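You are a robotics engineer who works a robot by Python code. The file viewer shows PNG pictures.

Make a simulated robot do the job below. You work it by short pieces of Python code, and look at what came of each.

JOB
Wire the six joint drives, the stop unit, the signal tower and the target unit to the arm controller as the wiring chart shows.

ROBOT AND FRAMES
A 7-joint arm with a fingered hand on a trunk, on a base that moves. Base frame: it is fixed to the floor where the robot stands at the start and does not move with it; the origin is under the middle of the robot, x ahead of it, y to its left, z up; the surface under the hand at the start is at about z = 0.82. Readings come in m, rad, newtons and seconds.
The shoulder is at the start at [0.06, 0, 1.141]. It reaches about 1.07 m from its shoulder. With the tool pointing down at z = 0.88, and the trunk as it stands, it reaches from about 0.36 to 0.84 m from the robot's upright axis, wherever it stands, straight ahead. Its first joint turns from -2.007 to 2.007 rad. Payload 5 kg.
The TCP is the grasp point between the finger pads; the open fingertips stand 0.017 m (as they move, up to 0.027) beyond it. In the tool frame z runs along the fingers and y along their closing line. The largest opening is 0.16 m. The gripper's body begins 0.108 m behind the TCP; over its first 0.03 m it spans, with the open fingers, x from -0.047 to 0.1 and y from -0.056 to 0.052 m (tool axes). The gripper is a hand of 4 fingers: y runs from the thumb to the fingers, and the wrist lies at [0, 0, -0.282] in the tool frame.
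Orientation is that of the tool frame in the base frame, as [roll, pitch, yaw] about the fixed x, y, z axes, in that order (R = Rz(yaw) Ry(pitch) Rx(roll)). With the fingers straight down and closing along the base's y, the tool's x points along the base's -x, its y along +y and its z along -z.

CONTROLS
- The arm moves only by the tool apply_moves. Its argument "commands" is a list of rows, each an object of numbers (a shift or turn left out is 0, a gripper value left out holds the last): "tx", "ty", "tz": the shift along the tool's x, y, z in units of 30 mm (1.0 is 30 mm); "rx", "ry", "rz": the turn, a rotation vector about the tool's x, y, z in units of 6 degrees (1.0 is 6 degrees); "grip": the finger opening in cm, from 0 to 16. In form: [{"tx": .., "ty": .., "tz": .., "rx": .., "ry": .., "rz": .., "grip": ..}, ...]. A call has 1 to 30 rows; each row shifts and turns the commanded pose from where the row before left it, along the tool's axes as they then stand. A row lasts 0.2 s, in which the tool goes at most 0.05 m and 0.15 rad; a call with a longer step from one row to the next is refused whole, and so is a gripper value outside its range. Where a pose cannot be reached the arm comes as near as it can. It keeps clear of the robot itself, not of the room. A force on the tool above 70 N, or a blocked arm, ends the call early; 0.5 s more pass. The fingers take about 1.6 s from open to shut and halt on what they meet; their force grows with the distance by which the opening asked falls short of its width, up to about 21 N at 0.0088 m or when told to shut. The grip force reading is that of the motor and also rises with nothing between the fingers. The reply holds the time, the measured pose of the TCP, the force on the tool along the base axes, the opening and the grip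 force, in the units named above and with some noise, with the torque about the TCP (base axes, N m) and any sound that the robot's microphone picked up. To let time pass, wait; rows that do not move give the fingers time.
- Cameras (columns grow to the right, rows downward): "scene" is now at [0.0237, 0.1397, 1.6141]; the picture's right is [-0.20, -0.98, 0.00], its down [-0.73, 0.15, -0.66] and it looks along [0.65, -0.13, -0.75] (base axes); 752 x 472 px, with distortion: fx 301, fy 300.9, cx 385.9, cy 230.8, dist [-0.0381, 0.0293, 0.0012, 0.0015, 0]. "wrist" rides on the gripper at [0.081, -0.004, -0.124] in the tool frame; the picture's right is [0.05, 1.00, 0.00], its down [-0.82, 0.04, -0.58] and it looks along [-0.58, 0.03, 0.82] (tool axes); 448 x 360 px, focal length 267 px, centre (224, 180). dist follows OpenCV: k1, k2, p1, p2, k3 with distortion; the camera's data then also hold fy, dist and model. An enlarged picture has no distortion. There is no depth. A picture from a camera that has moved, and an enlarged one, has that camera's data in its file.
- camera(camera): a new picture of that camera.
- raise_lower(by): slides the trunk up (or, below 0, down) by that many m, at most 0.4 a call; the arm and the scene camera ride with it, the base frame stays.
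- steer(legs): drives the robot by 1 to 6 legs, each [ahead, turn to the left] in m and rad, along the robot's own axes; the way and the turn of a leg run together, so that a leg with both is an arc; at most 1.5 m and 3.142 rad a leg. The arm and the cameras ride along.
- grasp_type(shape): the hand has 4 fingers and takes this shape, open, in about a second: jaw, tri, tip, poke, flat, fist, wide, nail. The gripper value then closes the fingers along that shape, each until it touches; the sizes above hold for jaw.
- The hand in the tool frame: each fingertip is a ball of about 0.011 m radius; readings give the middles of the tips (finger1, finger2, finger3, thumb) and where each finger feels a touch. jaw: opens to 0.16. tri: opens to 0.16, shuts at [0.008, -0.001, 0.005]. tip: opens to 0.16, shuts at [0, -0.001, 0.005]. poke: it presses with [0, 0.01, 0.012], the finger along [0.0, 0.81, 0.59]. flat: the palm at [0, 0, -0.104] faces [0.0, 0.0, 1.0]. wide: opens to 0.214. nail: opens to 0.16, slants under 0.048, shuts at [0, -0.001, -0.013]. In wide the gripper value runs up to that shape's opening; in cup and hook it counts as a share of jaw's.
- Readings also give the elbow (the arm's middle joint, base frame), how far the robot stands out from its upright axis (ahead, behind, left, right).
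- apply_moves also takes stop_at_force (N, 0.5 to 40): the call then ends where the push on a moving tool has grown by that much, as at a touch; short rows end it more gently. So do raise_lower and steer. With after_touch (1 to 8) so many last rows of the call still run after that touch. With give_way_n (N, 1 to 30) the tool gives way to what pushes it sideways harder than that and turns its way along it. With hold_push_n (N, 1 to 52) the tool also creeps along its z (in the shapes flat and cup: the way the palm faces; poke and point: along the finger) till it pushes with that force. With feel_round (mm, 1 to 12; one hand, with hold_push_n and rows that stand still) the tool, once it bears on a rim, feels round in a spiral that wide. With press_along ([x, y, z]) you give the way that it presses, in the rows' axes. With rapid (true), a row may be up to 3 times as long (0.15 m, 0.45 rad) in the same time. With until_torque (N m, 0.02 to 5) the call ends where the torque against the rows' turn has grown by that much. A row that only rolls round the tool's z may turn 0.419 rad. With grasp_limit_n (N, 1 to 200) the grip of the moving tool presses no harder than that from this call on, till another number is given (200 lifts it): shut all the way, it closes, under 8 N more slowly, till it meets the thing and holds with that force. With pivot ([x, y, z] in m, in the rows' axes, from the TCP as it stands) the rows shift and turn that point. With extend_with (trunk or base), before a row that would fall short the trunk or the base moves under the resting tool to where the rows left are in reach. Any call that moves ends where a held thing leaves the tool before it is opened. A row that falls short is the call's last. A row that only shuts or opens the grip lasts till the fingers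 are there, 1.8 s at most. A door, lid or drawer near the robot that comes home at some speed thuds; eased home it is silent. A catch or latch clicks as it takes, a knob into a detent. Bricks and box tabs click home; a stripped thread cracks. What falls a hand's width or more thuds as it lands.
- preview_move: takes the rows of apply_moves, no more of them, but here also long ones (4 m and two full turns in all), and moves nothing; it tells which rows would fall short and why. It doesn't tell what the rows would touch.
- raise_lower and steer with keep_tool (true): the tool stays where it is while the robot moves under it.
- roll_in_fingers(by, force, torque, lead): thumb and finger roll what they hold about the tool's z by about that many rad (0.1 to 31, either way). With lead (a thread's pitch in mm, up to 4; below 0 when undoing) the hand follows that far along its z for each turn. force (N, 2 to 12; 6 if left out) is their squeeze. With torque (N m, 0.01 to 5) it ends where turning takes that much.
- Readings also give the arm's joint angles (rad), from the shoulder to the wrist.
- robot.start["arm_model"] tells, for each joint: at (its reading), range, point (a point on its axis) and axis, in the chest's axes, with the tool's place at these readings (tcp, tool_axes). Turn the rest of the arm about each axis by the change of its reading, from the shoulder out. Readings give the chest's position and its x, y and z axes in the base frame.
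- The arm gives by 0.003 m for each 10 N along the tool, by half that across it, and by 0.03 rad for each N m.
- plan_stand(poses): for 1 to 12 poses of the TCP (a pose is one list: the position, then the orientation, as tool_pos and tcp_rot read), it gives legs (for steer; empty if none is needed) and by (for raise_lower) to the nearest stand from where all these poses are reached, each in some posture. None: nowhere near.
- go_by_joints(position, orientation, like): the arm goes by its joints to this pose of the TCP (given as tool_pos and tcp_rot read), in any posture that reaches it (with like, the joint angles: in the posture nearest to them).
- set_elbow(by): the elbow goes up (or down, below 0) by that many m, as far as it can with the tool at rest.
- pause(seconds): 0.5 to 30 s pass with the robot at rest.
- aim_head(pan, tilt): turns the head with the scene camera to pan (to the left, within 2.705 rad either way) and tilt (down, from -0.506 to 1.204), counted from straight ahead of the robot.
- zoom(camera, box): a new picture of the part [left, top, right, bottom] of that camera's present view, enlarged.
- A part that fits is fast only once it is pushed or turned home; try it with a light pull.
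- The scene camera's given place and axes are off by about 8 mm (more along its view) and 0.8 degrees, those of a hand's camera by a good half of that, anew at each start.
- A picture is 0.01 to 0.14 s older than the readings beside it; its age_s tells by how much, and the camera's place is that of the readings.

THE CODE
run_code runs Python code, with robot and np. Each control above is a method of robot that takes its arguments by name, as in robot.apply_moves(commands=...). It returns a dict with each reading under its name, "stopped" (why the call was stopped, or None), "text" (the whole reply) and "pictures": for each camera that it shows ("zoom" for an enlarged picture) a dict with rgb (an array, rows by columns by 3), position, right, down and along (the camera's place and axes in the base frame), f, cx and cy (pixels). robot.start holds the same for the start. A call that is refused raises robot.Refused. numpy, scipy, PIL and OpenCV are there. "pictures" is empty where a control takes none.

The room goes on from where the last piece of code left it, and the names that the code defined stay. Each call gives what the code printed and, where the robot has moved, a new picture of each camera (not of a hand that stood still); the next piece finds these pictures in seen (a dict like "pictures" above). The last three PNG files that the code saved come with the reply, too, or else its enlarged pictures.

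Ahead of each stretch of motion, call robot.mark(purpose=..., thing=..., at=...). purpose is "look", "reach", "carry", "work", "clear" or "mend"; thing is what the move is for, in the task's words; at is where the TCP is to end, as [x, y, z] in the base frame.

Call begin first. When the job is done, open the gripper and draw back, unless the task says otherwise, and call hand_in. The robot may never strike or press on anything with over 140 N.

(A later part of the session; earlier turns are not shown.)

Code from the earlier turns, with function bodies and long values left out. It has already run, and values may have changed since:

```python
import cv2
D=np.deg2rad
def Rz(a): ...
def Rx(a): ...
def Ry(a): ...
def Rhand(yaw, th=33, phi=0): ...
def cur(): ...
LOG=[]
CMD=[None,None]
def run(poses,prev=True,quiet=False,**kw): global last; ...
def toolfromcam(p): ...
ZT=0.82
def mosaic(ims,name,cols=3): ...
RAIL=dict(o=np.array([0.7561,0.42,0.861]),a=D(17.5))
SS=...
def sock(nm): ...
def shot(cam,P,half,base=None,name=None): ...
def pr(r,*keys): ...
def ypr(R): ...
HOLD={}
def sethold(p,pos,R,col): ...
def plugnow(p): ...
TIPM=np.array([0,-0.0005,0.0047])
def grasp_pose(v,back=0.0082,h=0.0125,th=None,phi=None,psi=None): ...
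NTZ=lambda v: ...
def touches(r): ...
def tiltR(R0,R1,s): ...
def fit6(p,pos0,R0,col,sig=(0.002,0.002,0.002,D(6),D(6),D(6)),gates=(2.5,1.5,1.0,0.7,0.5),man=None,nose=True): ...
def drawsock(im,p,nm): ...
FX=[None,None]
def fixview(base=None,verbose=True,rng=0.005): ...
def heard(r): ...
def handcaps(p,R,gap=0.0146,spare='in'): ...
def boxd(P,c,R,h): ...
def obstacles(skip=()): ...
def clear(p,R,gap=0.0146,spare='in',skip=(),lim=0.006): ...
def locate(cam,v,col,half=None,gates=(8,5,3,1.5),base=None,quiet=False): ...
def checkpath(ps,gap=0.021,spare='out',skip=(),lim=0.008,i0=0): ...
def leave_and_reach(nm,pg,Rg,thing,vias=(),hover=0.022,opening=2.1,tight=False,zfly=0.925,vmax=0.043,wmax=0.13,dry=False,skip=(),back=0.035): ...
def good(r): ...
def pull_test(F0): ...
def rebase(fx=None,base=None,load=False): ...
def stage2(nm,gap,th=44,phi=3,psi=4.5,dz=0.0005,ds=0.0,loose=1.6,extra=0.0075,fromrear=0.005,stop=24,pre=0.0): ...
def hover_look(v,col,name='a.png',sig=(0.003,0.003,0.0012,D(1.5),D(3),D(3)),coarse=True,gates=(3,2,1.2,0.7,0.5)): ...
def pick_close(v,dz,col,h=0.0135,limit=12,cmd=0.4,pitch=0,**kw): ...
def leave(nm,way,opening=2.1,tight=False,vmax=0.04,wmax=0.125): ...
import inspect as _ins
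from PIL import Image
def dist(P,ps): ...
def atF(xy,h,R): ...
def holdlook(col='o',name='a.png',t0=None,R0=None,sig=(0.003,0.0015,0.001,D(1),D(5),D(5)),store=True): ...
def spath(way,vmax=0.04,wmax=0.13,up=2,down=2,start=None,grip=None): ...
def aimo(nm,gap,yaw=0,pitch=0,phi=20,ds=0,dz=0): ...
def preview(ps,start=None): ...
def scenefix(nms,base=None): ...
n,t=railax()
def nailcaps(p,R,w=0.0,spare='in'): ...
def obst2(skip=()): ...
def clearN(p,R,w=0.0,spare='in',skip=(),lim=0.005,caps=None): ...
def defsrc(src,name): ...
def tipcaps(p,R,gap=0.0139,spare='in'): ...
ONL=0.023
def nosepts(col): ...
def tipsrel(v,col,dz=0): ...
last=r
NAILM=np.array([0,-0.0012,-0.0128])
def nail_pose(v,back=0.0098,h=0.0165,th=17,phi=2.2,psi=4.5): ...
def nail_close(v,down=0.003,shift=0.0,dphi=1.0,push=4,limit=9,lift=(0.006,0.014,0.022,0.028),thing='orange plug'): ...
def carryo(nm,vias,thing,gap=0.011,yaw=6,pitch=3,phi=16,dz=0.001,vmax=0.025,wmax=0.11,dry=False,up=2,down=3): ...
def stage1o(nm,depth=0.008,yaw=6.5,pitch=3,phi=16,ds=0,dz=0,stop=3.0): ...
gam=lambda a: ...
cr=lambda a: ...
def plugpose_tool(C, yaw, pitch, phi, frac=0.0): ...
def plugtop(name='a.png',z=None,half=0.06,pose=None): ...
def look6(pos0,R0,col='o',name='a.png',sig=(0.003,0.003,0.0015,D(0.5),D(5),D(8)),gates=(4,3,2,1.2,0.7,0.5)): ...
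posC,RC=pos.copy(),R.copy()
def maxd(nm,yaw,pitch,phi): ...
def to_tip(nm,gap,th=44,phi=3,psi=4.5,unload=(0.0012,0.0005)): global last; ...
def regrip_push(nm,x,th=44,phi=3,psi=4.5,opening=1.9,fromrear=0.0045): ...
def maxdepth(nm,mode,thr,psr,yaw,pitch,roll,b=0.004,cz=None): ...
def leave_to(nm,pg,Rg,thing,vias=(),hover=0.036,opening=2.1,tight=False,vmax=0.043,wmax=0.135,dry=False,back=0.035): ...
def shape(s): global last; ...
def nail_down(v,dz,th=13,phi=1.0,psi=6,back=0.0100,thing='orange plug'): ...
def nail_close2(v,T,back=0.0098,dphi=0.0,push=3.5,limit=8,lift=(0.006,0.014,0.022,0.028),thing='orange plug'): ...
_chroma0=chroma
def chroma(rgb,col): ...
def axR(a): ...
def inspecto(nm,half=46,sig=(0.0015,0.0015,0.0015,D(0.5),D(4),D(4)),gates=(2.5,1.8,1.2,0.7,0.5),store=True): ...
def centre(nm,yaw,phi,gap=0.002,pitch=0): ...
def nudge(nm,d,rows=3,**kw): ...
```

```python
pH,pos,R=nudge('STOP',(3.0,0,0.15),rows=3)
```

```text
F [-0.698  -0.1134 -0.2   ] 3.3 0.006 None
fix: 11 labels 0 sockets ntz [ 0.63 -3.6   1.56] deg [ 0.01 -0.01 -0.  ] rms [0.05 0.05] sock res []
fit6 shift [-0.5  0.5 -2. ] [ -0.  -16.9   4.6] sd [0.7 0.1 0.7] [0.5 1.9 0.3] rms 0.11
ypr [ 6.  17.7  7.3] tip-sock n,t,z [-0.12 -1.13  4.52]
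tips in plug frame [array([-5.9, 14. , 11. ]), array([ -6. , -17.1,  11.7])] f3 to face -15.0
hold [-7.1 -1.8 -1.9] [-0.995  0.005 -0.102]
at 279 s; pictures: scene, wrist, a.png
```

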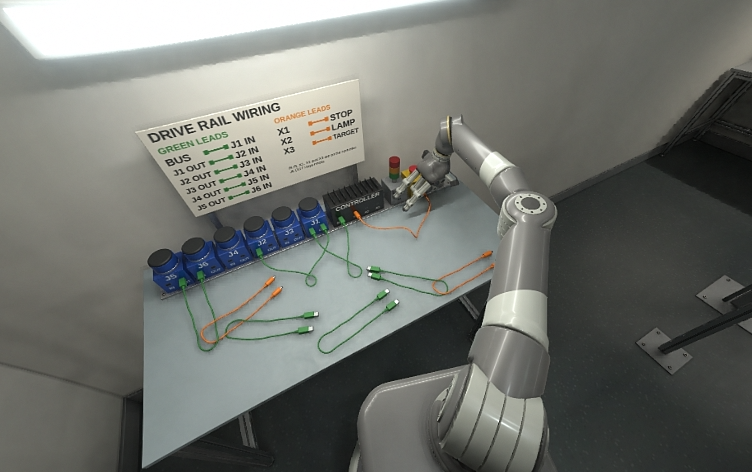

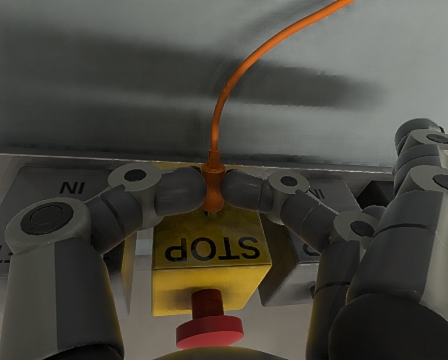

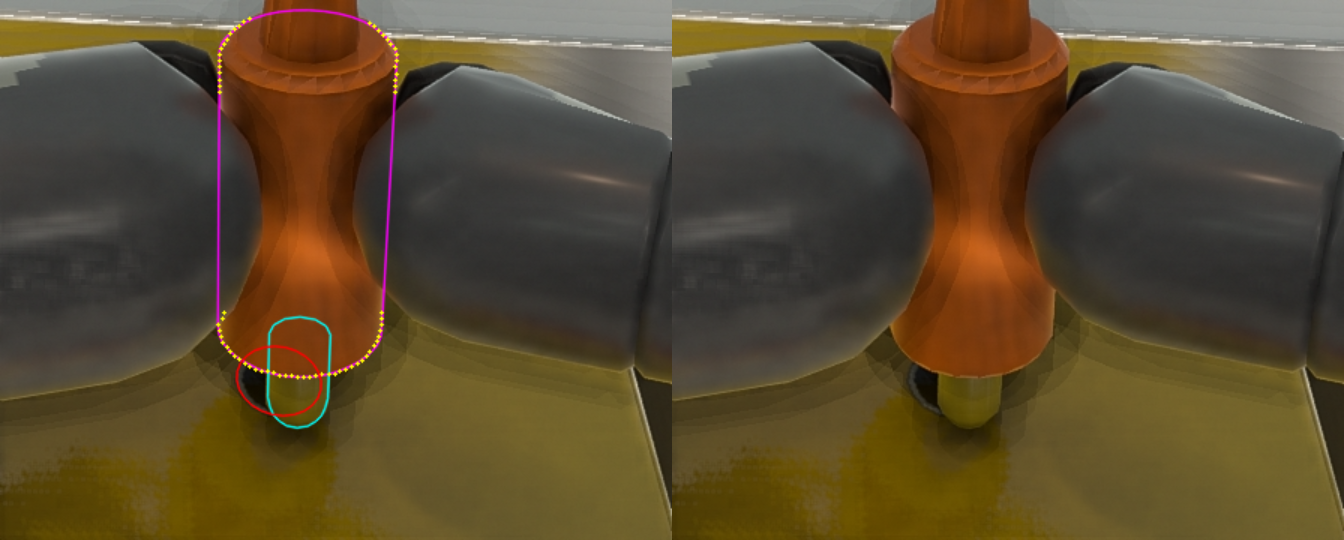

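```python
rebase(); p0,R0=CMD[0].copy(),CMD[1].copy()
ph,Rh=plugpose_tool([0.5655,-0.152,ZT+0.018],-112,0,13,-0.007)
ps=spath([(p0-n*0.02,R0),(np.array([0.79,-0.165,0.872]),tiltR(R0,Rh,0.15)),(np.array([0.67,-0.165,0.868]),tiltR(R0,Rh,0.62)),(ph+[0.008,0,0.012],tiltR(R0,Rh,0.97)),(ph,Rh)],vmax=0.028,wmax=0.135,up=2,down=3)
bad=[(i,c) for i,q in enumerate(ps) for c in clearN(q[0],q[1],lim=0.004)]; print(len(ps),bad)
robot.mark(purpose='mend',thing='orange plug for STOP, to rest on a cord for a deeper pinch',at=[float(x) for x in ph])
r=run(ps,quiet=True); pr(r)
holdlook('o',name='b.png',sig=(0.002,0.0015,0.002,D(1),D(5),D(4)))
plugtop()
```

```text
22 []
clock: 283.7 | tool_pos: [0.5681, -0.1513, 0.8379] | tcp_rot: [2.916, -0.099, 1.2] | contact_force: [0.3, 0.2, -0.2] | torque: [-0.04, 0.0, 0.02] | gripper_width: 0.0042 | grip_force: 3.7 | fingertips: [[0.0306, 0.0966, 0.0036], [0.0001, 0.0111, -0.0117], [-0.0292, 0.0964, 0.003], [0.0002, -0.0174, -0.0139]] | touch: [-, [-0.0015, 0.0056, -0.0018], -, [-0.0012, -0.0089, -0.0016]] | joint angles: [1.574, 1.717, 1.56, 2.295, -2.391, 1.77, 0.552] | 
fit6 shift [-0.8 -0.1  0.4] [-0.   0.5 -0.2] sd [0.5 0.1 0.9] [1.  1.9 0.3] rms 0.10
plug in tool mm [-6.3 -1.9 -2.2] axis [-0.996  0.001 -0.093] tips in plug frame [array([-5.5, 12.8, 10.3]), array([ -5.4, -15.7,  12. ])]
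plug [ 0.5619 -0.1578  0.84  ] [-112.2426   -0.4666   12.0345]
at 284 s; pictures: scene, wrist, b.png, a.png
```

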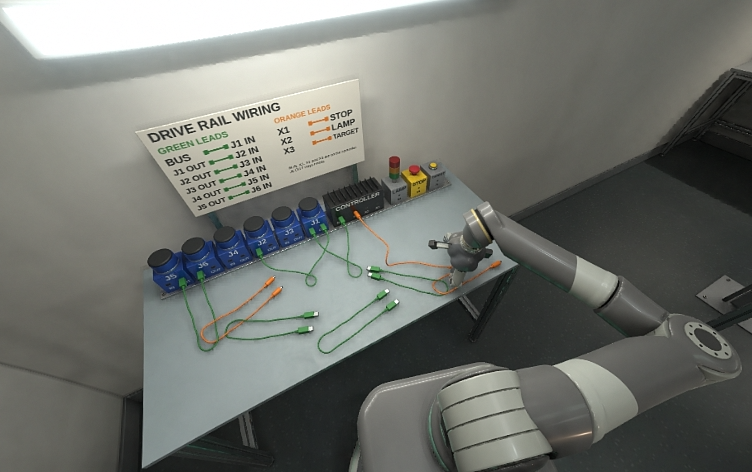

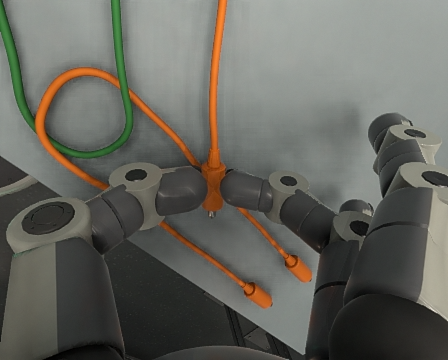

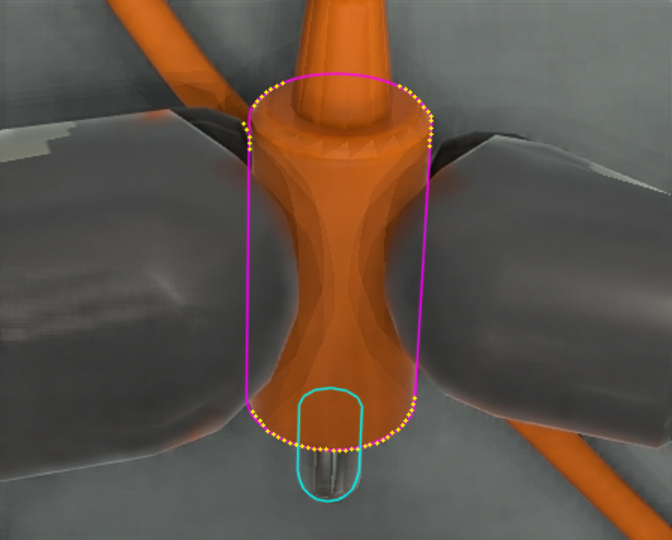

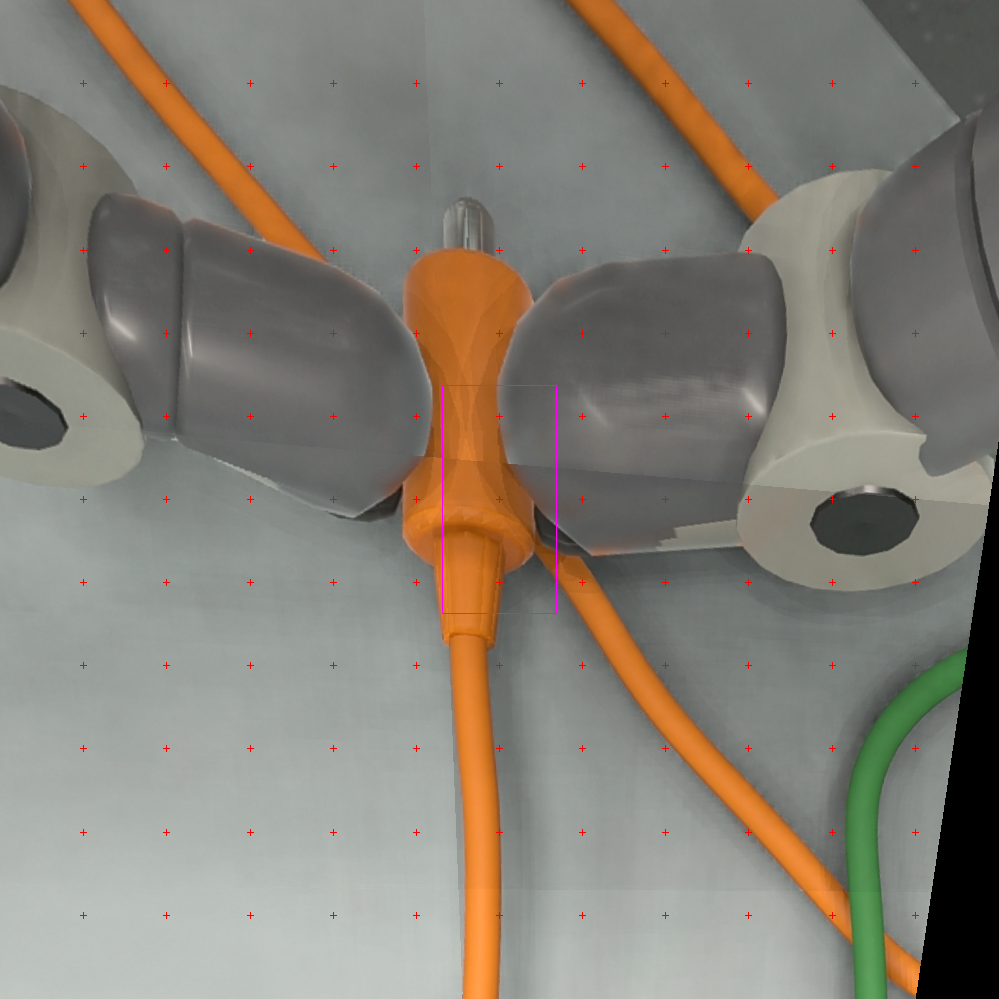

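```python
def rest_on(fwd,left,dz=0.0,pitch=-3,th=25):
    b=robot.camera(camera='wrist')['pictures']['wrist']; pos,R=plugnow(b); CMD[0],CMD[1]=toolfromcam(b); p0,R0=CMD[0].copy(),CMD[1].copy()
    yw=np.arctan2(R[1,0],R[0,0]); d=np.array([np.cos(yw),np.sin(yw),0]); e=np.array([-d[1],d[0],0])
    Q=pos-R[:,0]*0.0075+d*fwd+e*left; Q[2]=ZT+0.0106+dz
    pd,Rd=plugpose_tool(Q,np.degrees(yw),pitch,12,-0.0075); vC=np.array([*(Q+d*0.0075)[:2],yw])
    pg,Rg=grasp_pose(vC,back=0.0095,h=0.0155,th=th,phi=-1,psi=4.5); ph=pg+[0,0,0.022]; c0=pd+Rd@NAILM; c1=ph+Rg@NAILM
    ps=[(p0+(pd-p0)*np.array([a,a,s]),tiltR(R0,Rd,a)) for a,s in ((0.5,0.15),(0.95,0.5),(1,0.85),(1,1))]+[(pd,Rd),(pd,Rd,2.2)]
    for s,sr in ((0.12,0.0),(0.36,0.18),(0.62,0.48),(0.86,0.8),(1,1)):
        Rr=tiltR(Rd,Rg,sr); ps.append((c0+(c1-c0)*s-Rr@NAILM,Rr,2.2))
    robot.mark(purpose='carry',thing='orange plug onto a cord, for a pinch round its middle',at=[float(x) for x in pd])
    r=run(ps,quiet=True); print(r['stopped'],r['joint angles']); shape('tip')
    return look6(np.array([vC[0],vC[1],ZT+0.009]),Rz(yw)@Ry(D(9)))
posC,RC=rest_on(0.0037,-0.004,dz=-0.0008)
plugtop('c.png',pose=(posC,RC),half=0.045)
```

```text
Traceback (most recent call last):
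  File "code147", line 13, in <module>
    posC,RC=rest_on(0.0037,-0.004,dz=-0.0008)
            ~~~~~~~^^^^^^^^^^^^^^^^^^^^^^^^^^
  File "code147", line 11, in rest_on
    r=run(ps,quiet=True); print(r['stopped'],r['joint angles']); shape('tip')
  File "code10", line 39, in run
    last=robot.apply_moves(commands=rows,**kw); LOG.append(last)
Refused: row 9 steps farther than a row can; nothing moved
at 284 s; pictures: scene, wrist
```

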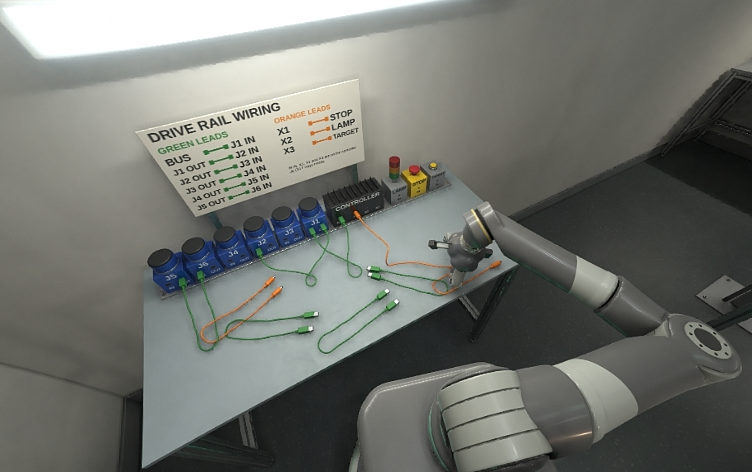

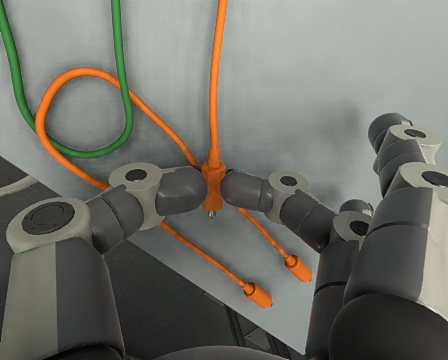

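```python
defsrc(_ins.getsource(rest_on).replace('((0.12,0.0),(0.36,0.18),(0.62,0.48),(0.86,0.8),(1,1))','((0.12,0.0),(0.33,0.14),(0.55,0.36),(0.75,0.59),(0.91,0.82),(1,1))'),'rest_on')
posC,RC=rest_on(0.0037,-0.004,dz=-0.0008)
plugtop('c.png',pose=(posC,RC),half=0.045)
```

```text
None [1.096, 1.353, 1.386, 2.07, -2.327, 2.147, 0.513]
fit6 shift [0.3 7.2 0.5] [ -0.  -17.9  -5.4] sd [0.9 0.1 0.5] [0.5 1.3 0.4] rms 0.09
plug [ 0.5633 -0.1628  0.0094] ypr [-117.6    8.9   -0. ] tips in plug frame [array([-61.1, 109.9,  43.3]), array([-19.5,  76.2,  30.2]), array([ -4.5, 118.3,  60.3]), array([  9.7, -95.4,  29.9])]
plug [ 0.5633 -0.1628  0.8316] [-117.6457    8.8736   -0.0182]
at 288 s; pictures: scene, wrist, a.png, c.png
```

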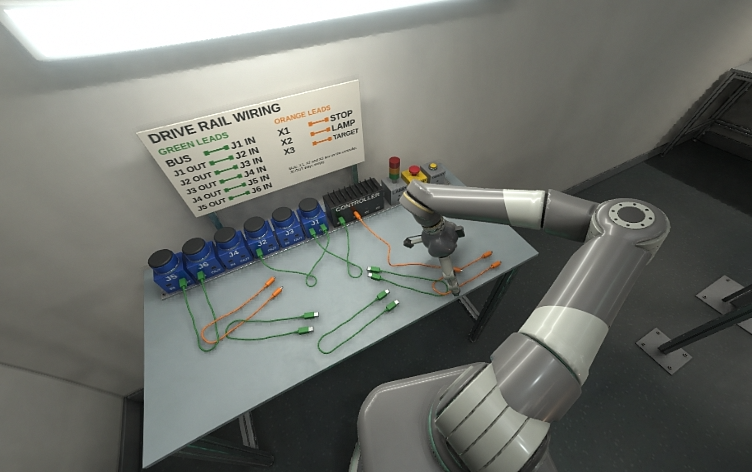

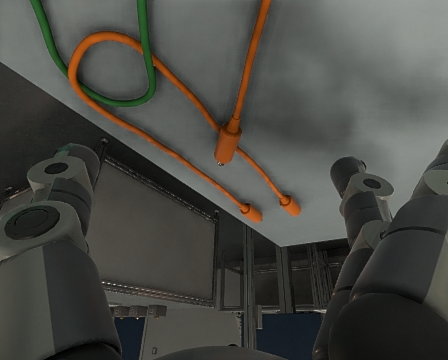

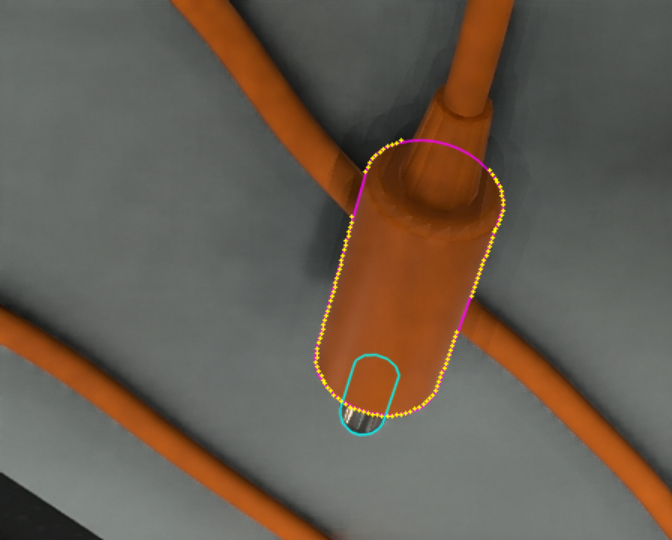

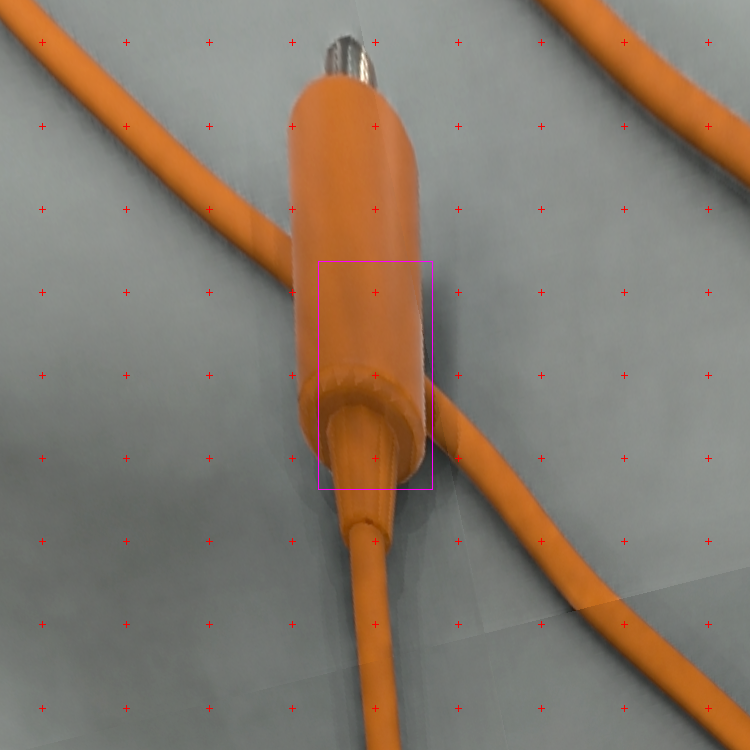

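```python
rebase(); p0,R0=CMD[0].copy(),CMD[1].copy(); yw=np.arctan2(RC[1,0],RC[0,0]); d=np.array([np.cos(yw),np.sin(yw),0]); e=np.array([-d[1],d[0],0])
Rg=Rhand(np.degrees(yw)+2,25,-1.5); C0=np.array([posC[0],posC[1],ZT])
def P_(x,y,h): return C0+d*x+e*y+[0,0,h]-Rg@TIPM
pa=P_(-0.004,-0.0075,0.0172)
hs=[0.02,0.06,0.12,0.2,0.32,0.48,0.66,0.83,0.95,1.0]
ps=[(p0+(pa-p0)*np.array([min(1,(i+1)/6),min(1,(i+1)/6),s]),tiltR(R0,Rg,min(1,(i+1)/6)),3.6) for i,s in enumerate(hs)]
for s in (0.2,0.45,0.7,0.9,1.0): ps.append((P_(-0.004-0.0055*s,-0.0075-0.0055*s,0.0172-0.0005*s),Rg,3.6-1.7*s))
robot.mark(purpose='reach',thing='orange plug for STOP',at=[float(x) for x in ps[-1][0]])
r=run(ps+[ps[-1]],quiet=True); pr(r)
posC,RC=look6(posC-e*0.011,Rz(yw-D(3))@Ry(D(4)),sig=(0.003,0.004,0.002,D(0.5),D(10),D(10)))
plugtop('c.png',pose=(posC,RC),half=0.045)
```

```text
clock: 292.1 | tool_pos: [0.5603, -0.1471, 0.8409] | tcp_rot: [-3.114, 0.433, 1.121] | contact_force: [-0.9, 0.0, -0.2] | torque: [0.03, -0.03, 0.0] | gripper_width: 0.018 | grip_force: 0.1 | fingertips: [[0.0307, 0.1237, -0.014], [0.0001, 0.0182, 0.006], [-0.0304, 0.1237, -0.0128], [-0.0004, -0.0214, 0.0041]] | joint angles: [1.086, 1.407, 1.363, 2.019, -2.33, 2.169, 0.609] | 
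fit6 shift [-0.8  0.8 -1. ] [ -0.  -11.   -0.3] sd [1.  0.1 0.6] [0.5 1.3 0.3] rms 0.09
plug [ 0.5547 -0.1574  0.0085] ypr [-120.9    7.     0. ] tips in plug frame [array([-52.2, 118.7,  14.8]), array([-8.4, 16.3,  6.7]), array([  6.1, 123.7,  32.6]), array([ -5.3, -23.1,   9.2])]
plug [ 0.5547 -0.1574  0.8307] [-120.9499    7.0281    0.0016]
at 292 s; pictures: scene, wrist, a.png, c.png
```

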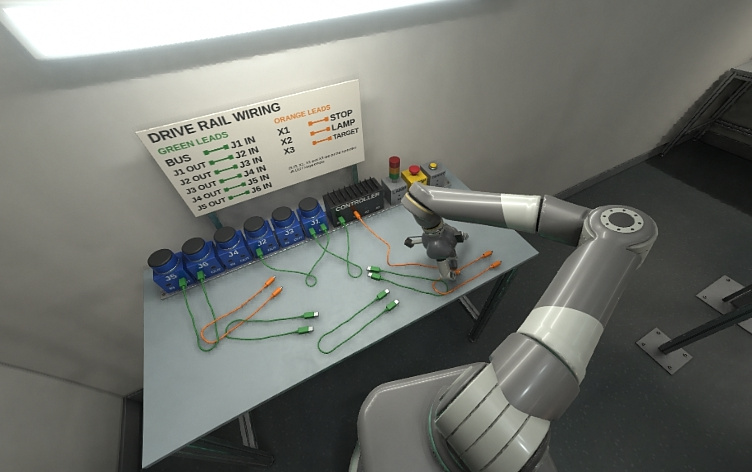

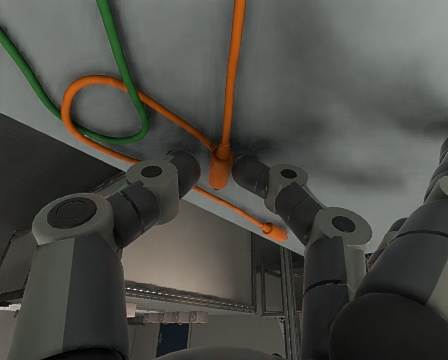

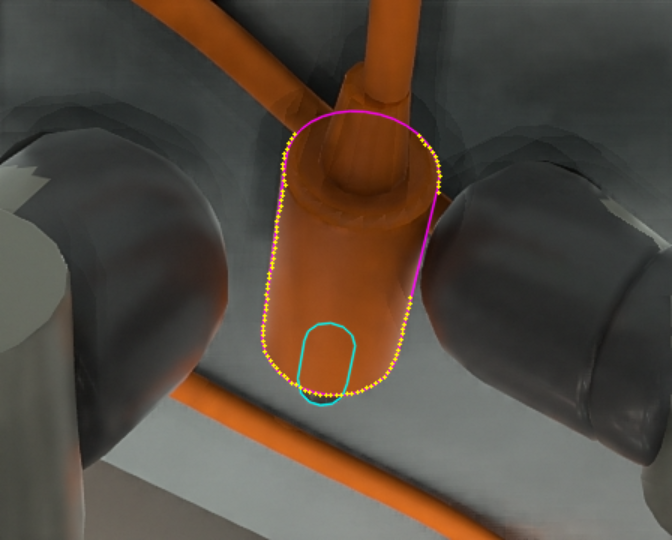

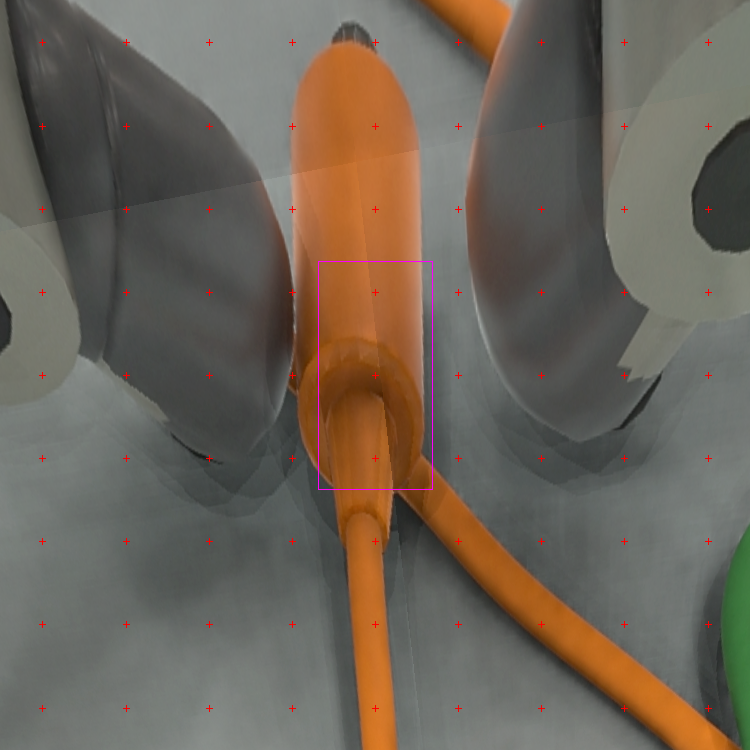

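```python
p0,R0=CMD[0].copy(),CMD[1].copy(); yw=np.arctan2(RC[1,0],RC[0,0]); d=np.array([np.cos(yw),np.sin(yw),0]); e=np.array([-d[1],d[0],0])
R1=Rhand(np.degrees(yw)+3.5,27,-1.0); c0=p0+R0@TIPM; c1=c0-d*0.003-e*0.003+[0,0,-0.0012]
ps=[(c0+(c1-c0)*s-tiltR(R0,R1,s)@TIPM,tiltR(R0,R1,s)) for s in (0.5,1,1,1)]
r=run(ps,hold_push_n=2.5,press_along=[float(x) for x in R1.T@np.array([0,0,-1.])],quiet=True,prev=False); pr(r)
posC,RC=look6(posC-e*0.003,Rz(yw-D(1))@Ry(D(0)),sig=(0.003,0.004,0.002,D(0.5),D(12),D(10)))
plugtop('c.png',pose=(posC,RC),half=0.045)
```

```text
clock: 293.6 | tool_pos: [0.5594, -0.1447, 0.8395] | tcp_rot: [-3.122, 0.465, 1.086] | contact_force: [0.2, -0.6, 2.7] | mean force: [-0.29, -1.33, 4.09] | torque: [-0.03, 0.03, 0.0] | gripper_width: 0.0188 | grip_force: 0.2 | fingertips: [[0.0301, 0.1246, -0.0153], [-0.0003, 0.02, 0.0056], [-0.0304, 0.1237, -0.0128], [-0.0004, -0.0214, 0.0041]] | touch: [-, [0.006, 0.0182, 0.0187], -, [0.0075, -0.0235, 0.0193]] | joint angles: [1.051, 1.4, 1.346, 2.005, -2.334, 2.194, 0.644] | 
fit6 shift [-0.5  1.9  0.7] [ 0.  -6.2  1.3] sd [1.  0.1 0.6] [0.5 1.1 0.3] rms 0.11
plug [ 0.554  -0.1564  0.0092] ypr [-120.6    6.2   -0.1] tips in plug frame [array([-51.1, 120.1,  13.7]), array([-10.8,  17. ,   6.1]), array([  6.4, 121.9,  32.9]), array([ -9.4, -24.3,   8. ])]
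plug [ 0.554  -0.1564  0.8314] [-120.6262    6.1534   -0.0655]
at 294 s; pictures: scene, wrist, a.png, c.png
```

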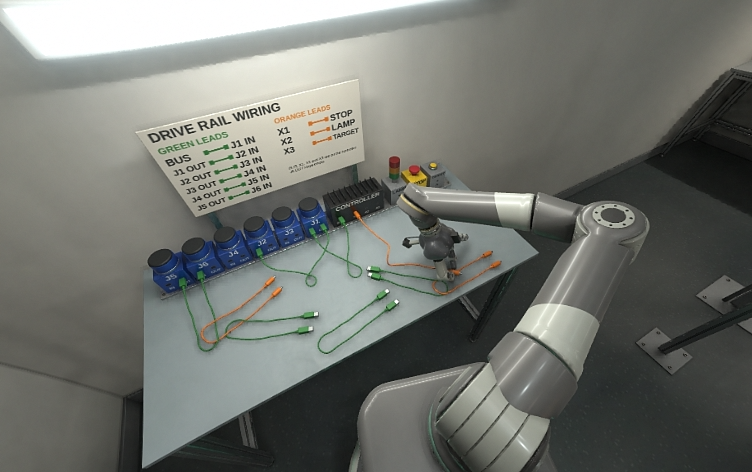

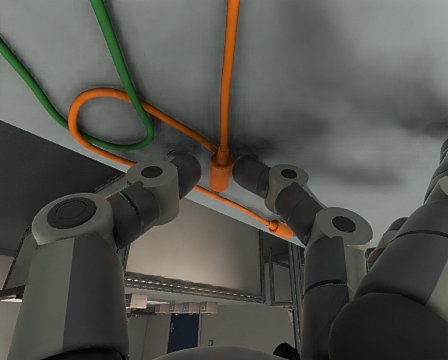

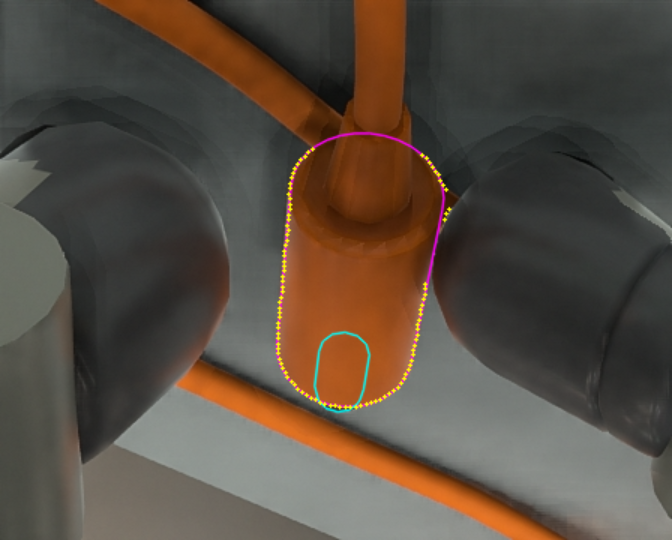

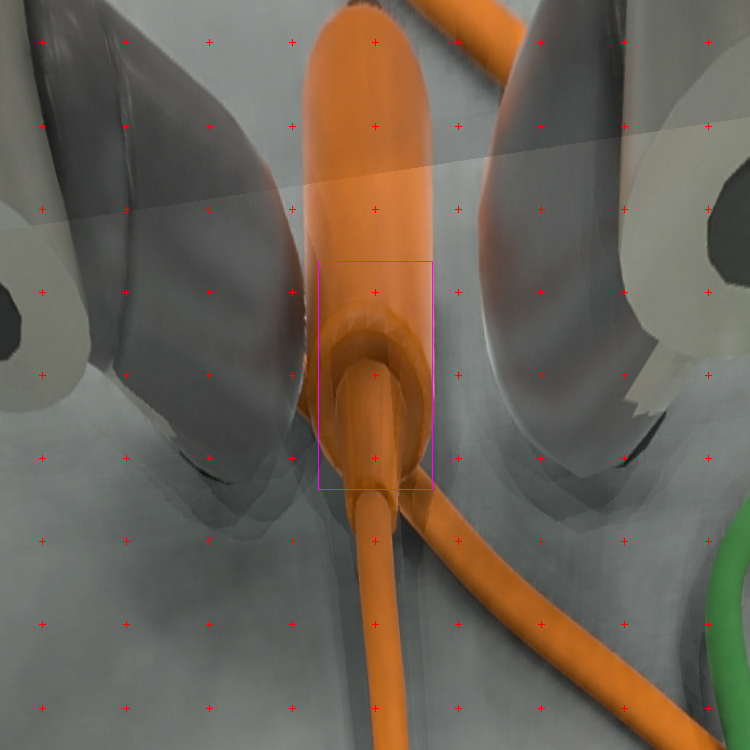

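```python
CMD[0]=cur()[0]; p0,R0=CMD[0].copy(),CMD[1].copy(); yw=np.arctan2(RC[1,0],RC[0,0])
R1=Rhand(np.degrees(yw)+6,19,2.4); p1=p0+R0@TIPM-R1@TIPM+[0,0,0.016]
robot.mark(purpose='mend',thing='orange plug for STOP, deeper pinch',at=[float(x) for x in p1])
r=run([(p0+(p1-p0)*s,tiltR(R0,R1,sr)) for s,sr in ((0.3,0.1),(0.75,0.6),(1,1))],quiet=True,prev=False); shape('nail')
posC,RC=look6(posC,RC,sig=(0.003,0.004,0.002,D(0.5),D(12),D(10)),gates=(7,4,3,2,1.2,0.7,0.5))
plugtop('c.png',pose=(posC,RC),half=0.045)
```

```text
fit6 shift [-0.8  1.4 -0.6] [ 0.  -0.3  0.2] sd [0.6 0.1 0.7] [0.5 1.4 0.3] rms 0.10
plug [ 0.5556 -0.1564  0.0085] ypr [-120.4    6.4   -0.1] tips in plug frame [array([-53.6, 115.1,  41.8]), array([-16. ,  83. ,  24.1]), array([  5.8, 119.8,  52.7]), array([  2.1, -91. ,  14.8])]
plug [ 0.5556 -0.1564  0.8306] [-120.4117    6.4338   -0.0806]
at 296 s; pictures: scene, wrist, a.png, c.png
```

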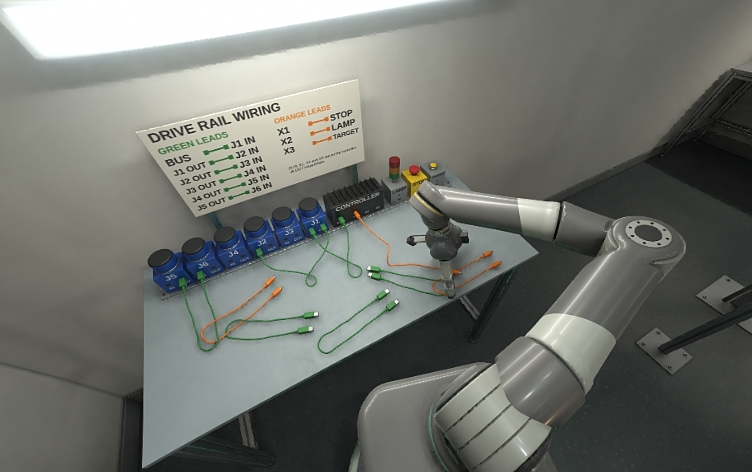

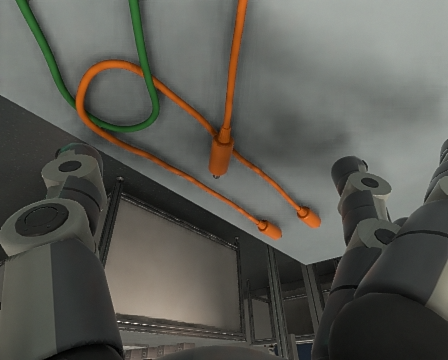

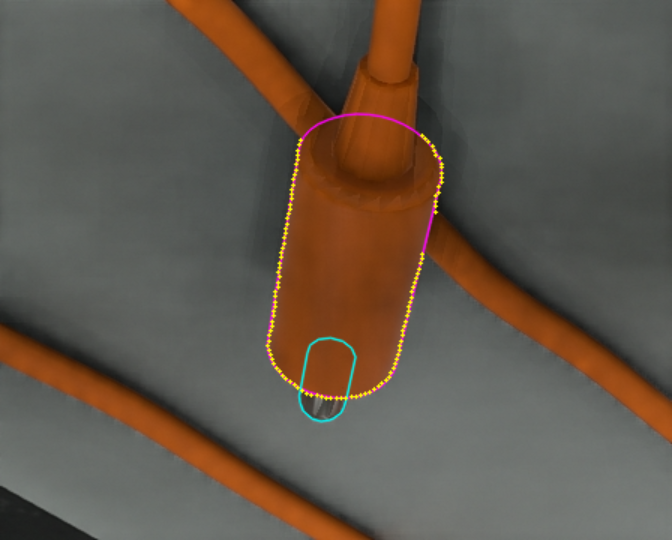

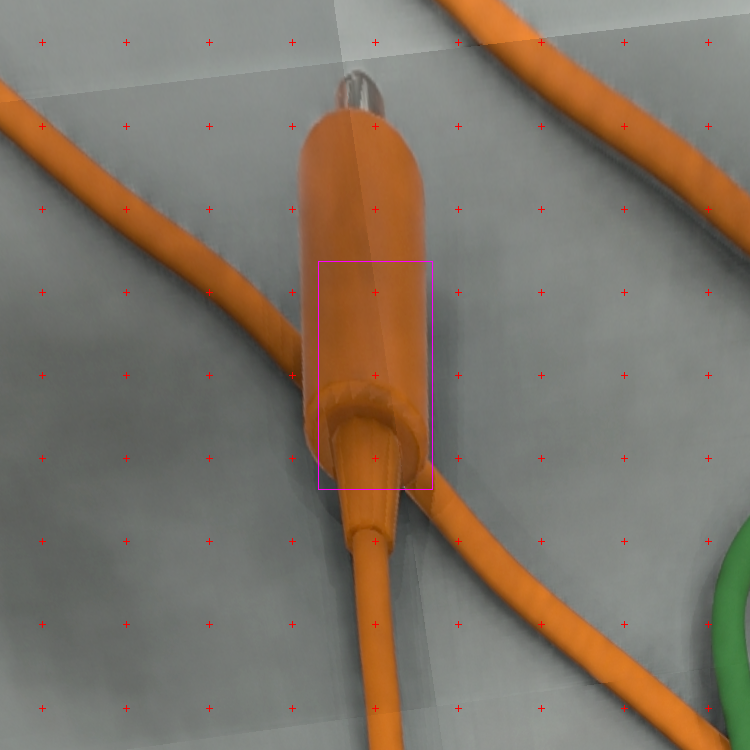

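```python
def nail_down6(pos,R,th=19,phi=2.4,psi=6,back=0.0096,up=0.0085,thing='orange plug'):
    rebase(); yw=np.arctan2(R[1,0],R[0,0]); Rg=Rhand(np.degrees(yw)+psi,th,phi); c=pos-R[:,0]*back+[0,0,up]; pg=c-Rg@NAILM; p0=CMD[0].copy()
    hs=[0.0,0.0,0.02,0.06,0.14,0.28,0.46,0.66,0.84,0.95,1.0]
    ps=[(p0+(pg-p0)*np.array([min(1,(i+1)/7),min(1,(i+1)/7),s]),tiltR(CMD[1],Rg,min(1,(i+1)/7)),2.2) for i,s in enumerate(hs)]
    robot.mark(purpose='reach',thing=thing,at=[float(x) for x in pg])
    r=run(ps,quiet=True); print(r['contact_force'],r['gripper_width'])
    return look6(pos,R,sig=(0.003,0.004,0.002,D(0.5),D(8),D(8)))
def press6(pos,R,back=0.0096,down=0.003,push=4,dphi=0,psi=None,th=None):
    p0,R0=CMD[0].copy(),CMD[1].copy(); pT,RT=toolfromcam(LASTB[0]); T=[R.T@(pT+RT@np.array(v)-pos) for v in last['fingertips']]
    d=R[:,0]*[1,1,0]; e=np.cross([0,0,1.],d); R1=R0@Rx(-D(dphi))
    if psi is not None: R1=Rz(np.arctan2(R[1,0],R[0,0])+D(psi)-np.arctan2(-R1[1,0],-R1[0,0]))@R1
    xm=(T[1][0]+T[3][0])/2; ym=np.clip(T[1][1]-0.0215,-0.005,0.005)
    p1=p0+R0@NAILM-R1@NAILM+[0,0,-down]+d*(-back-xm)+e*(-ym)
    r=run([(p1+[0,0,down*0.5],R1)]+[(p1,R1)]*3,hold_push_n=push,press_along=[float(x) for x in R1.T@np.array([0,0,-1.])],quiet=True,prev=False); print(r['contact_force'],touches(r))
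    return look6(pos,R,sig=(0.002,0.003,0.0015,D(0.5),D(6),D(6)),gates=(3,2,1.2,0.7,0.5))
LASTB=[None]
def look6(pos0,R0,col='o',name='a.png',sig=(0.003,0.003,0.0015,D(0.5),D(5),D(8)),gates=(4,3,2,1.2,0.7,0.5)):
    b=robot.camera(camera='wrist')['pictures']['wrist']; LASTB[0]=b; pT,RT=toolfromcam(b); p=shot('wrist',pos0,50,b)
    pos,R,im=fit6(p,pos0,R0,col,sig=sig,gates=gates); Image.fromarray(cv2.resize(im,None,fx=1.5,fy=1.5)).save(name)
    print('plug',pos-[0,0,ZT],'ypr',ypr(R).round(1),'tips in plug frame',[(R.T@(pT+RT@np.array(t)-pos)*1000).round(1) for t in last['fingertips']]); return pos,R
posC,RC=nail_down6(posC,RC,thing='orange plug for STOP')
posC,RC=press6(posC,RC)
```

```text
[-15.2, 1.6, 21.2] 0.0374
fit6 shift [-1.3  0.8  2.5] [ 0.  -2.6  1.6] sd [0.7 0.1 0.7] [0.5 1.3 0.3] rms 0.09
plug [ 0.557  -0.1555  0.0108] ypr [-118.8    9.1   -0.3] tips in plug frame [array([-48.3, 107.4,   6.1]), array([-9.7,  9.4, 16. ]), array([ 13. , 108.8,  11.1]), array([ -2. , -57.4,   3.6])]
[0.2, -0.4, 8.7] [[0.0331, 0.1035, 0.0075], None, None, None]
fit6 shift [ 1.5 -0.3 -1.6] [0.  2.4 0.1] sd [0.6 0.1 0.7] [0.5 1.2 0.3] rms 0.10
plug [ 0.5559 -0.1568  0.0095] ypr [-118.8    6.7   -0.3] tips in plug frame [array([-47.5, 110.1,   4.8]), array([-13.8,  20.5,  17.7]), array([ 12.9, 104. ,  12.7]), array([-11. , -24.8,  14.8])]
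at 301 s; pictures: scene, wrist, a.png
```

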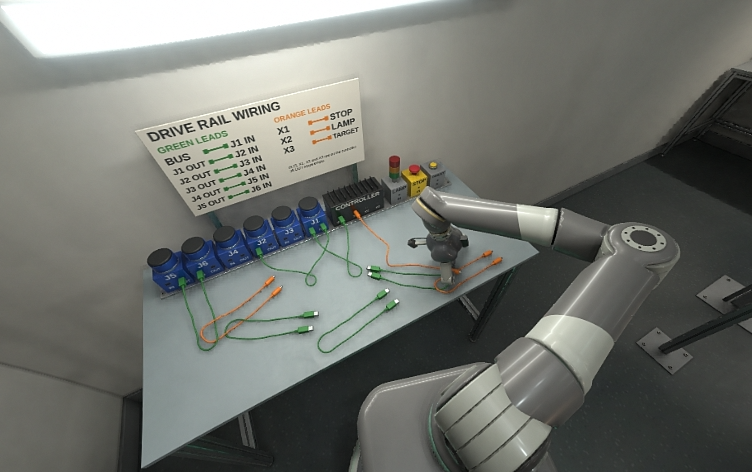

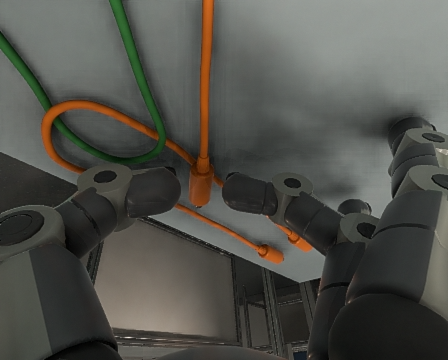

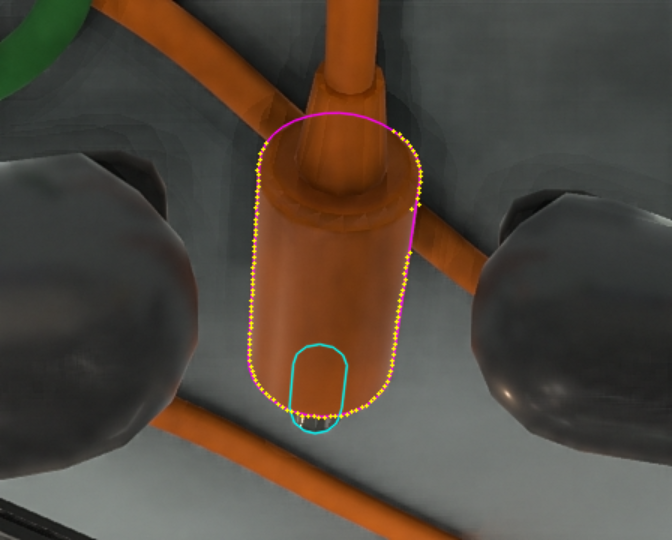

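```python
pr(LOG[-2]); pr(last)
CMD[0],CMD[1]=cur(); p0=CMD[0].copy(); yw=np.arctan2(RC[1,0],RC[0,0]); R1=Rhand(np.degrees(yw)+6,19,2.4)
robot.mark(purpose='mend',thing='orange plug for STOP, deeper pinch',at=[float(x) for x in p0])
r=run([(p0+[0,0,0.002],R1,2.8)]+[(p0+[0,0,0.001],R1,2.8)]*3,quiet=True,prev=False); pr(r)
posC,RC=look6(posC,RC,sig=(0.002,0.003,0.0015,D(0.5),D(6),D(6)))
plugtop('c.png',pose=(posC,RC),half=0.06)
```

```text
clock: 298.3 | tool_pos: [0.5549, -0.1482, 0.8327] | tcp_rot: [-3.123, 0.325, 1.17] | contact_force: [-15.2, 1.6, 21.2] | torque: [0.44, 0.93, 0.08] | gripper_width: 0.0374 | grip_force: 8.0 | fingertips: [[0.0304, 0.1163, -0.009], [0.0, 0.0151, -0.0149], [-0.0307, 0.1118, -0.0037], [0.0008, -0.0522, -0.0031]] | touch: [[0.0333, 0.1173, 0.0004], [0.006, 0.0071, -0.0058], -, [0.008, -0.0537, 0.0117]] | joint angles: [1.18, 1.449, 1.407, 2.079, -2.318, 2.079, 0.585] | 
clock: 300.5 | tool_pos: [0.5685, -0.1509, 0.8304] | tcp_rot: [3.07, 0.313, 1.133] | contact_force: [0.2, -0.4, 8.7] | mean force: [-1.38, 0.13, 9.06] | torque: [-0.14, -0.87, -0.07] | gripper_width: 0.0324 | grip_force: 7.9 | fingertips: [[0.0298, 0.1041, -0.0001], [-0.0003, 0.0135, -0.0146], [-0.0305, 0.094, 0.0033], [0.0003, -0.032, -0.0155]] | touch: [[0.0331, 0.1035, 0.0075], -, -, -] | joint angles: [1.189, 1.454, 1.408, 2.107, -2.377, 2.046, 0.653] | 
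clock: 302.0 | tool_pos: [0.5674, -0.15, 0.8293] | tcp_rot: [3.131, 0.339, 1.189] | contact_force: [-0.3, -0.2, -1.0] | mean force: [-0.83, -1.22, 3.65] | torque: [-0.01, 0.01, 0.03] | gripper_width: 0.0279 | grip_force: 0.0 | fingertips: [[0.0305, 0.125, -0.0149], [0.0003, 0.0234, -0.0116], [-0.0306, 0.1242, -0.0144], [0.0004, -0.0272, -0.0132]] | joint angles: [1.159, 1.438, 1.388, 2.07, -2.34, 2.056, 0.59] | 
fit6 shift [-1.  -0.6 -1.2] [0.  0.4 0.2] sd [0.7 0.1 0.6] [0.5 1.1 0.3] rms 0.10
plug [ 0.5558 -0.1557  0.0082] ypr [-118.6    6.2   -0.3] tips in plug frame [array([-57.2, 127.4,  10.6]), array([-15.4,  30. ,  11.6]), array([  2.1, 133.2,  24.3]), array([ -9.9, -20.4,  11.7])]
plug [ 0.5558 -0.1557  0.8304] [-118.5624    6.2215   -0.2833]
at 302 s; pictures: scene, wrist, a.png, c.png
```

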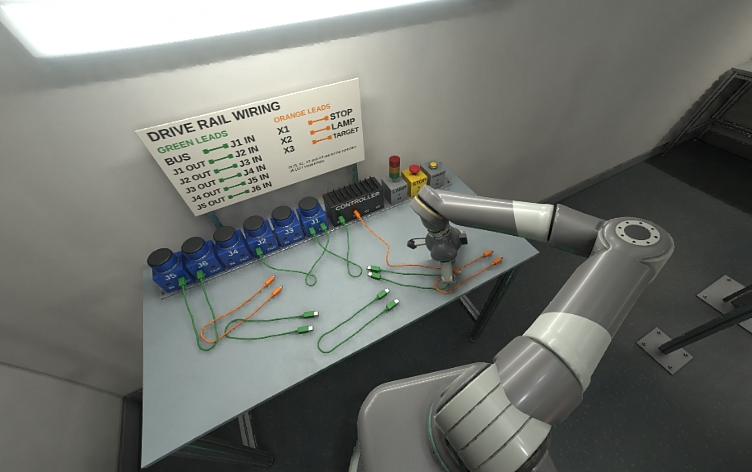

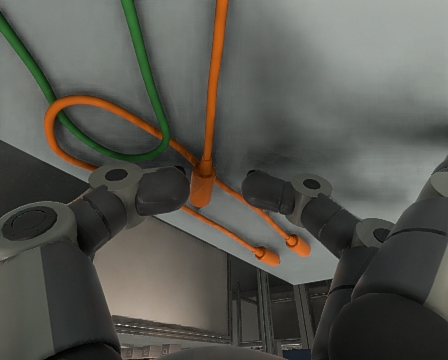

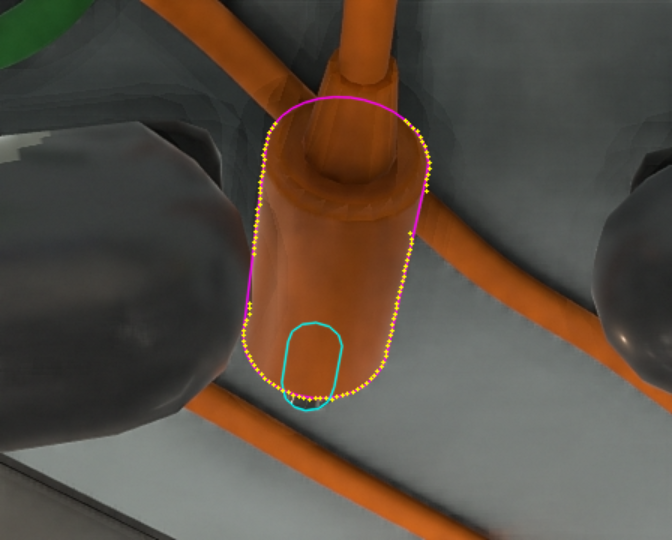

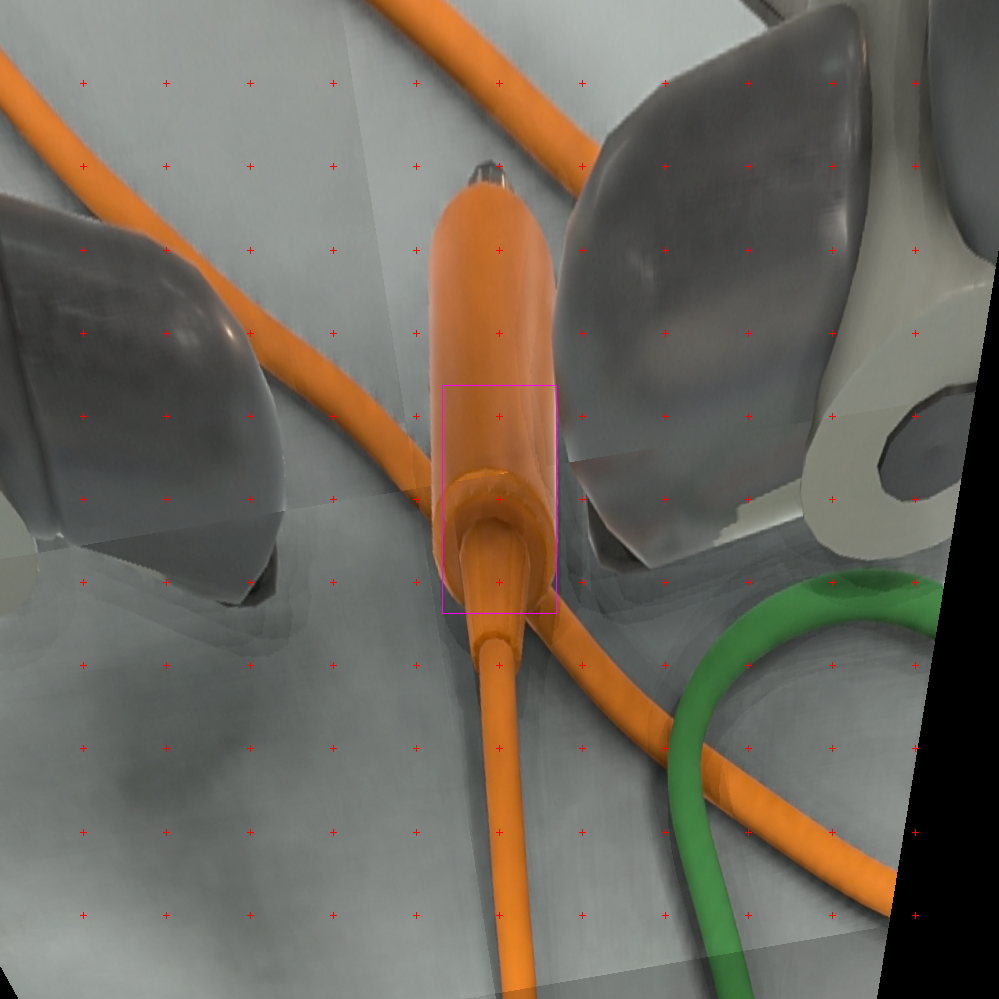

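```python
p0,R0=CMD[0].copy(),CMD[1].copy(); yw=np.arctan2(RC[1,0],RC[0,0]); d=np.array([np.cos(yw),np.sin(yw),0]); e=np.array([-d[1],d[0],0])
R1=Rhand(np.degrees(yw)+6,17.5,2.0); c0=p0+R0@NAILM; c1=c0+d*0.0036-e*0.006+[0,0,-0.0055]
r=run([(c0+(c1-c0)*np.array([a,a,s])-R1@NAILM,R1,2.2) for a,s in ((0.6,0.2),(1,0.6))],quiet=True,prev=False,grasp_limit_n=200)
r=run([(c1-R1@NAILM,R1)]*3,hold_push_n=4.5,press_along=[float(x) for x in R1.T@np.array([0,0,-1.])],quiet=True,prev=False); print(r['contact_force'],touches(r),r['fingertips'])
posC,RC=look6(posC,RC,sig=(0.002,0.003,0.0015,D(0.5),D(6),D(6)))
```

```text
[0.1, -0.3, 2.3] [[0.0336, 0.126, -0.0079], None, None, None] [[0.0302, 0.1251, -0.0171], [0.0, 0.0228, -0.0124], [-0.0301, 0.1253, -0.0151], [0.0001, -0.0232, -0.0143]]
fit6 shift [ 1.1  0.6 -0.5] [-0.  -1.6 -0.2] sd [1.  0.2 0.9] [0.  1.4 0.4] rms 0.10
plug [ 0.5558 -0.1571  0.0078] ypr [-118.8    7.8   -0.3] tips in plug frame [array([-55. , 120.5,  10. ]), array([-12.3,  22.7,   8. ]), array([  4.2, 127.7,  19. ]), array([ -7.2, -23.1,   8.5])]
at 304 s; pictures: scene, wrist, a.png
```

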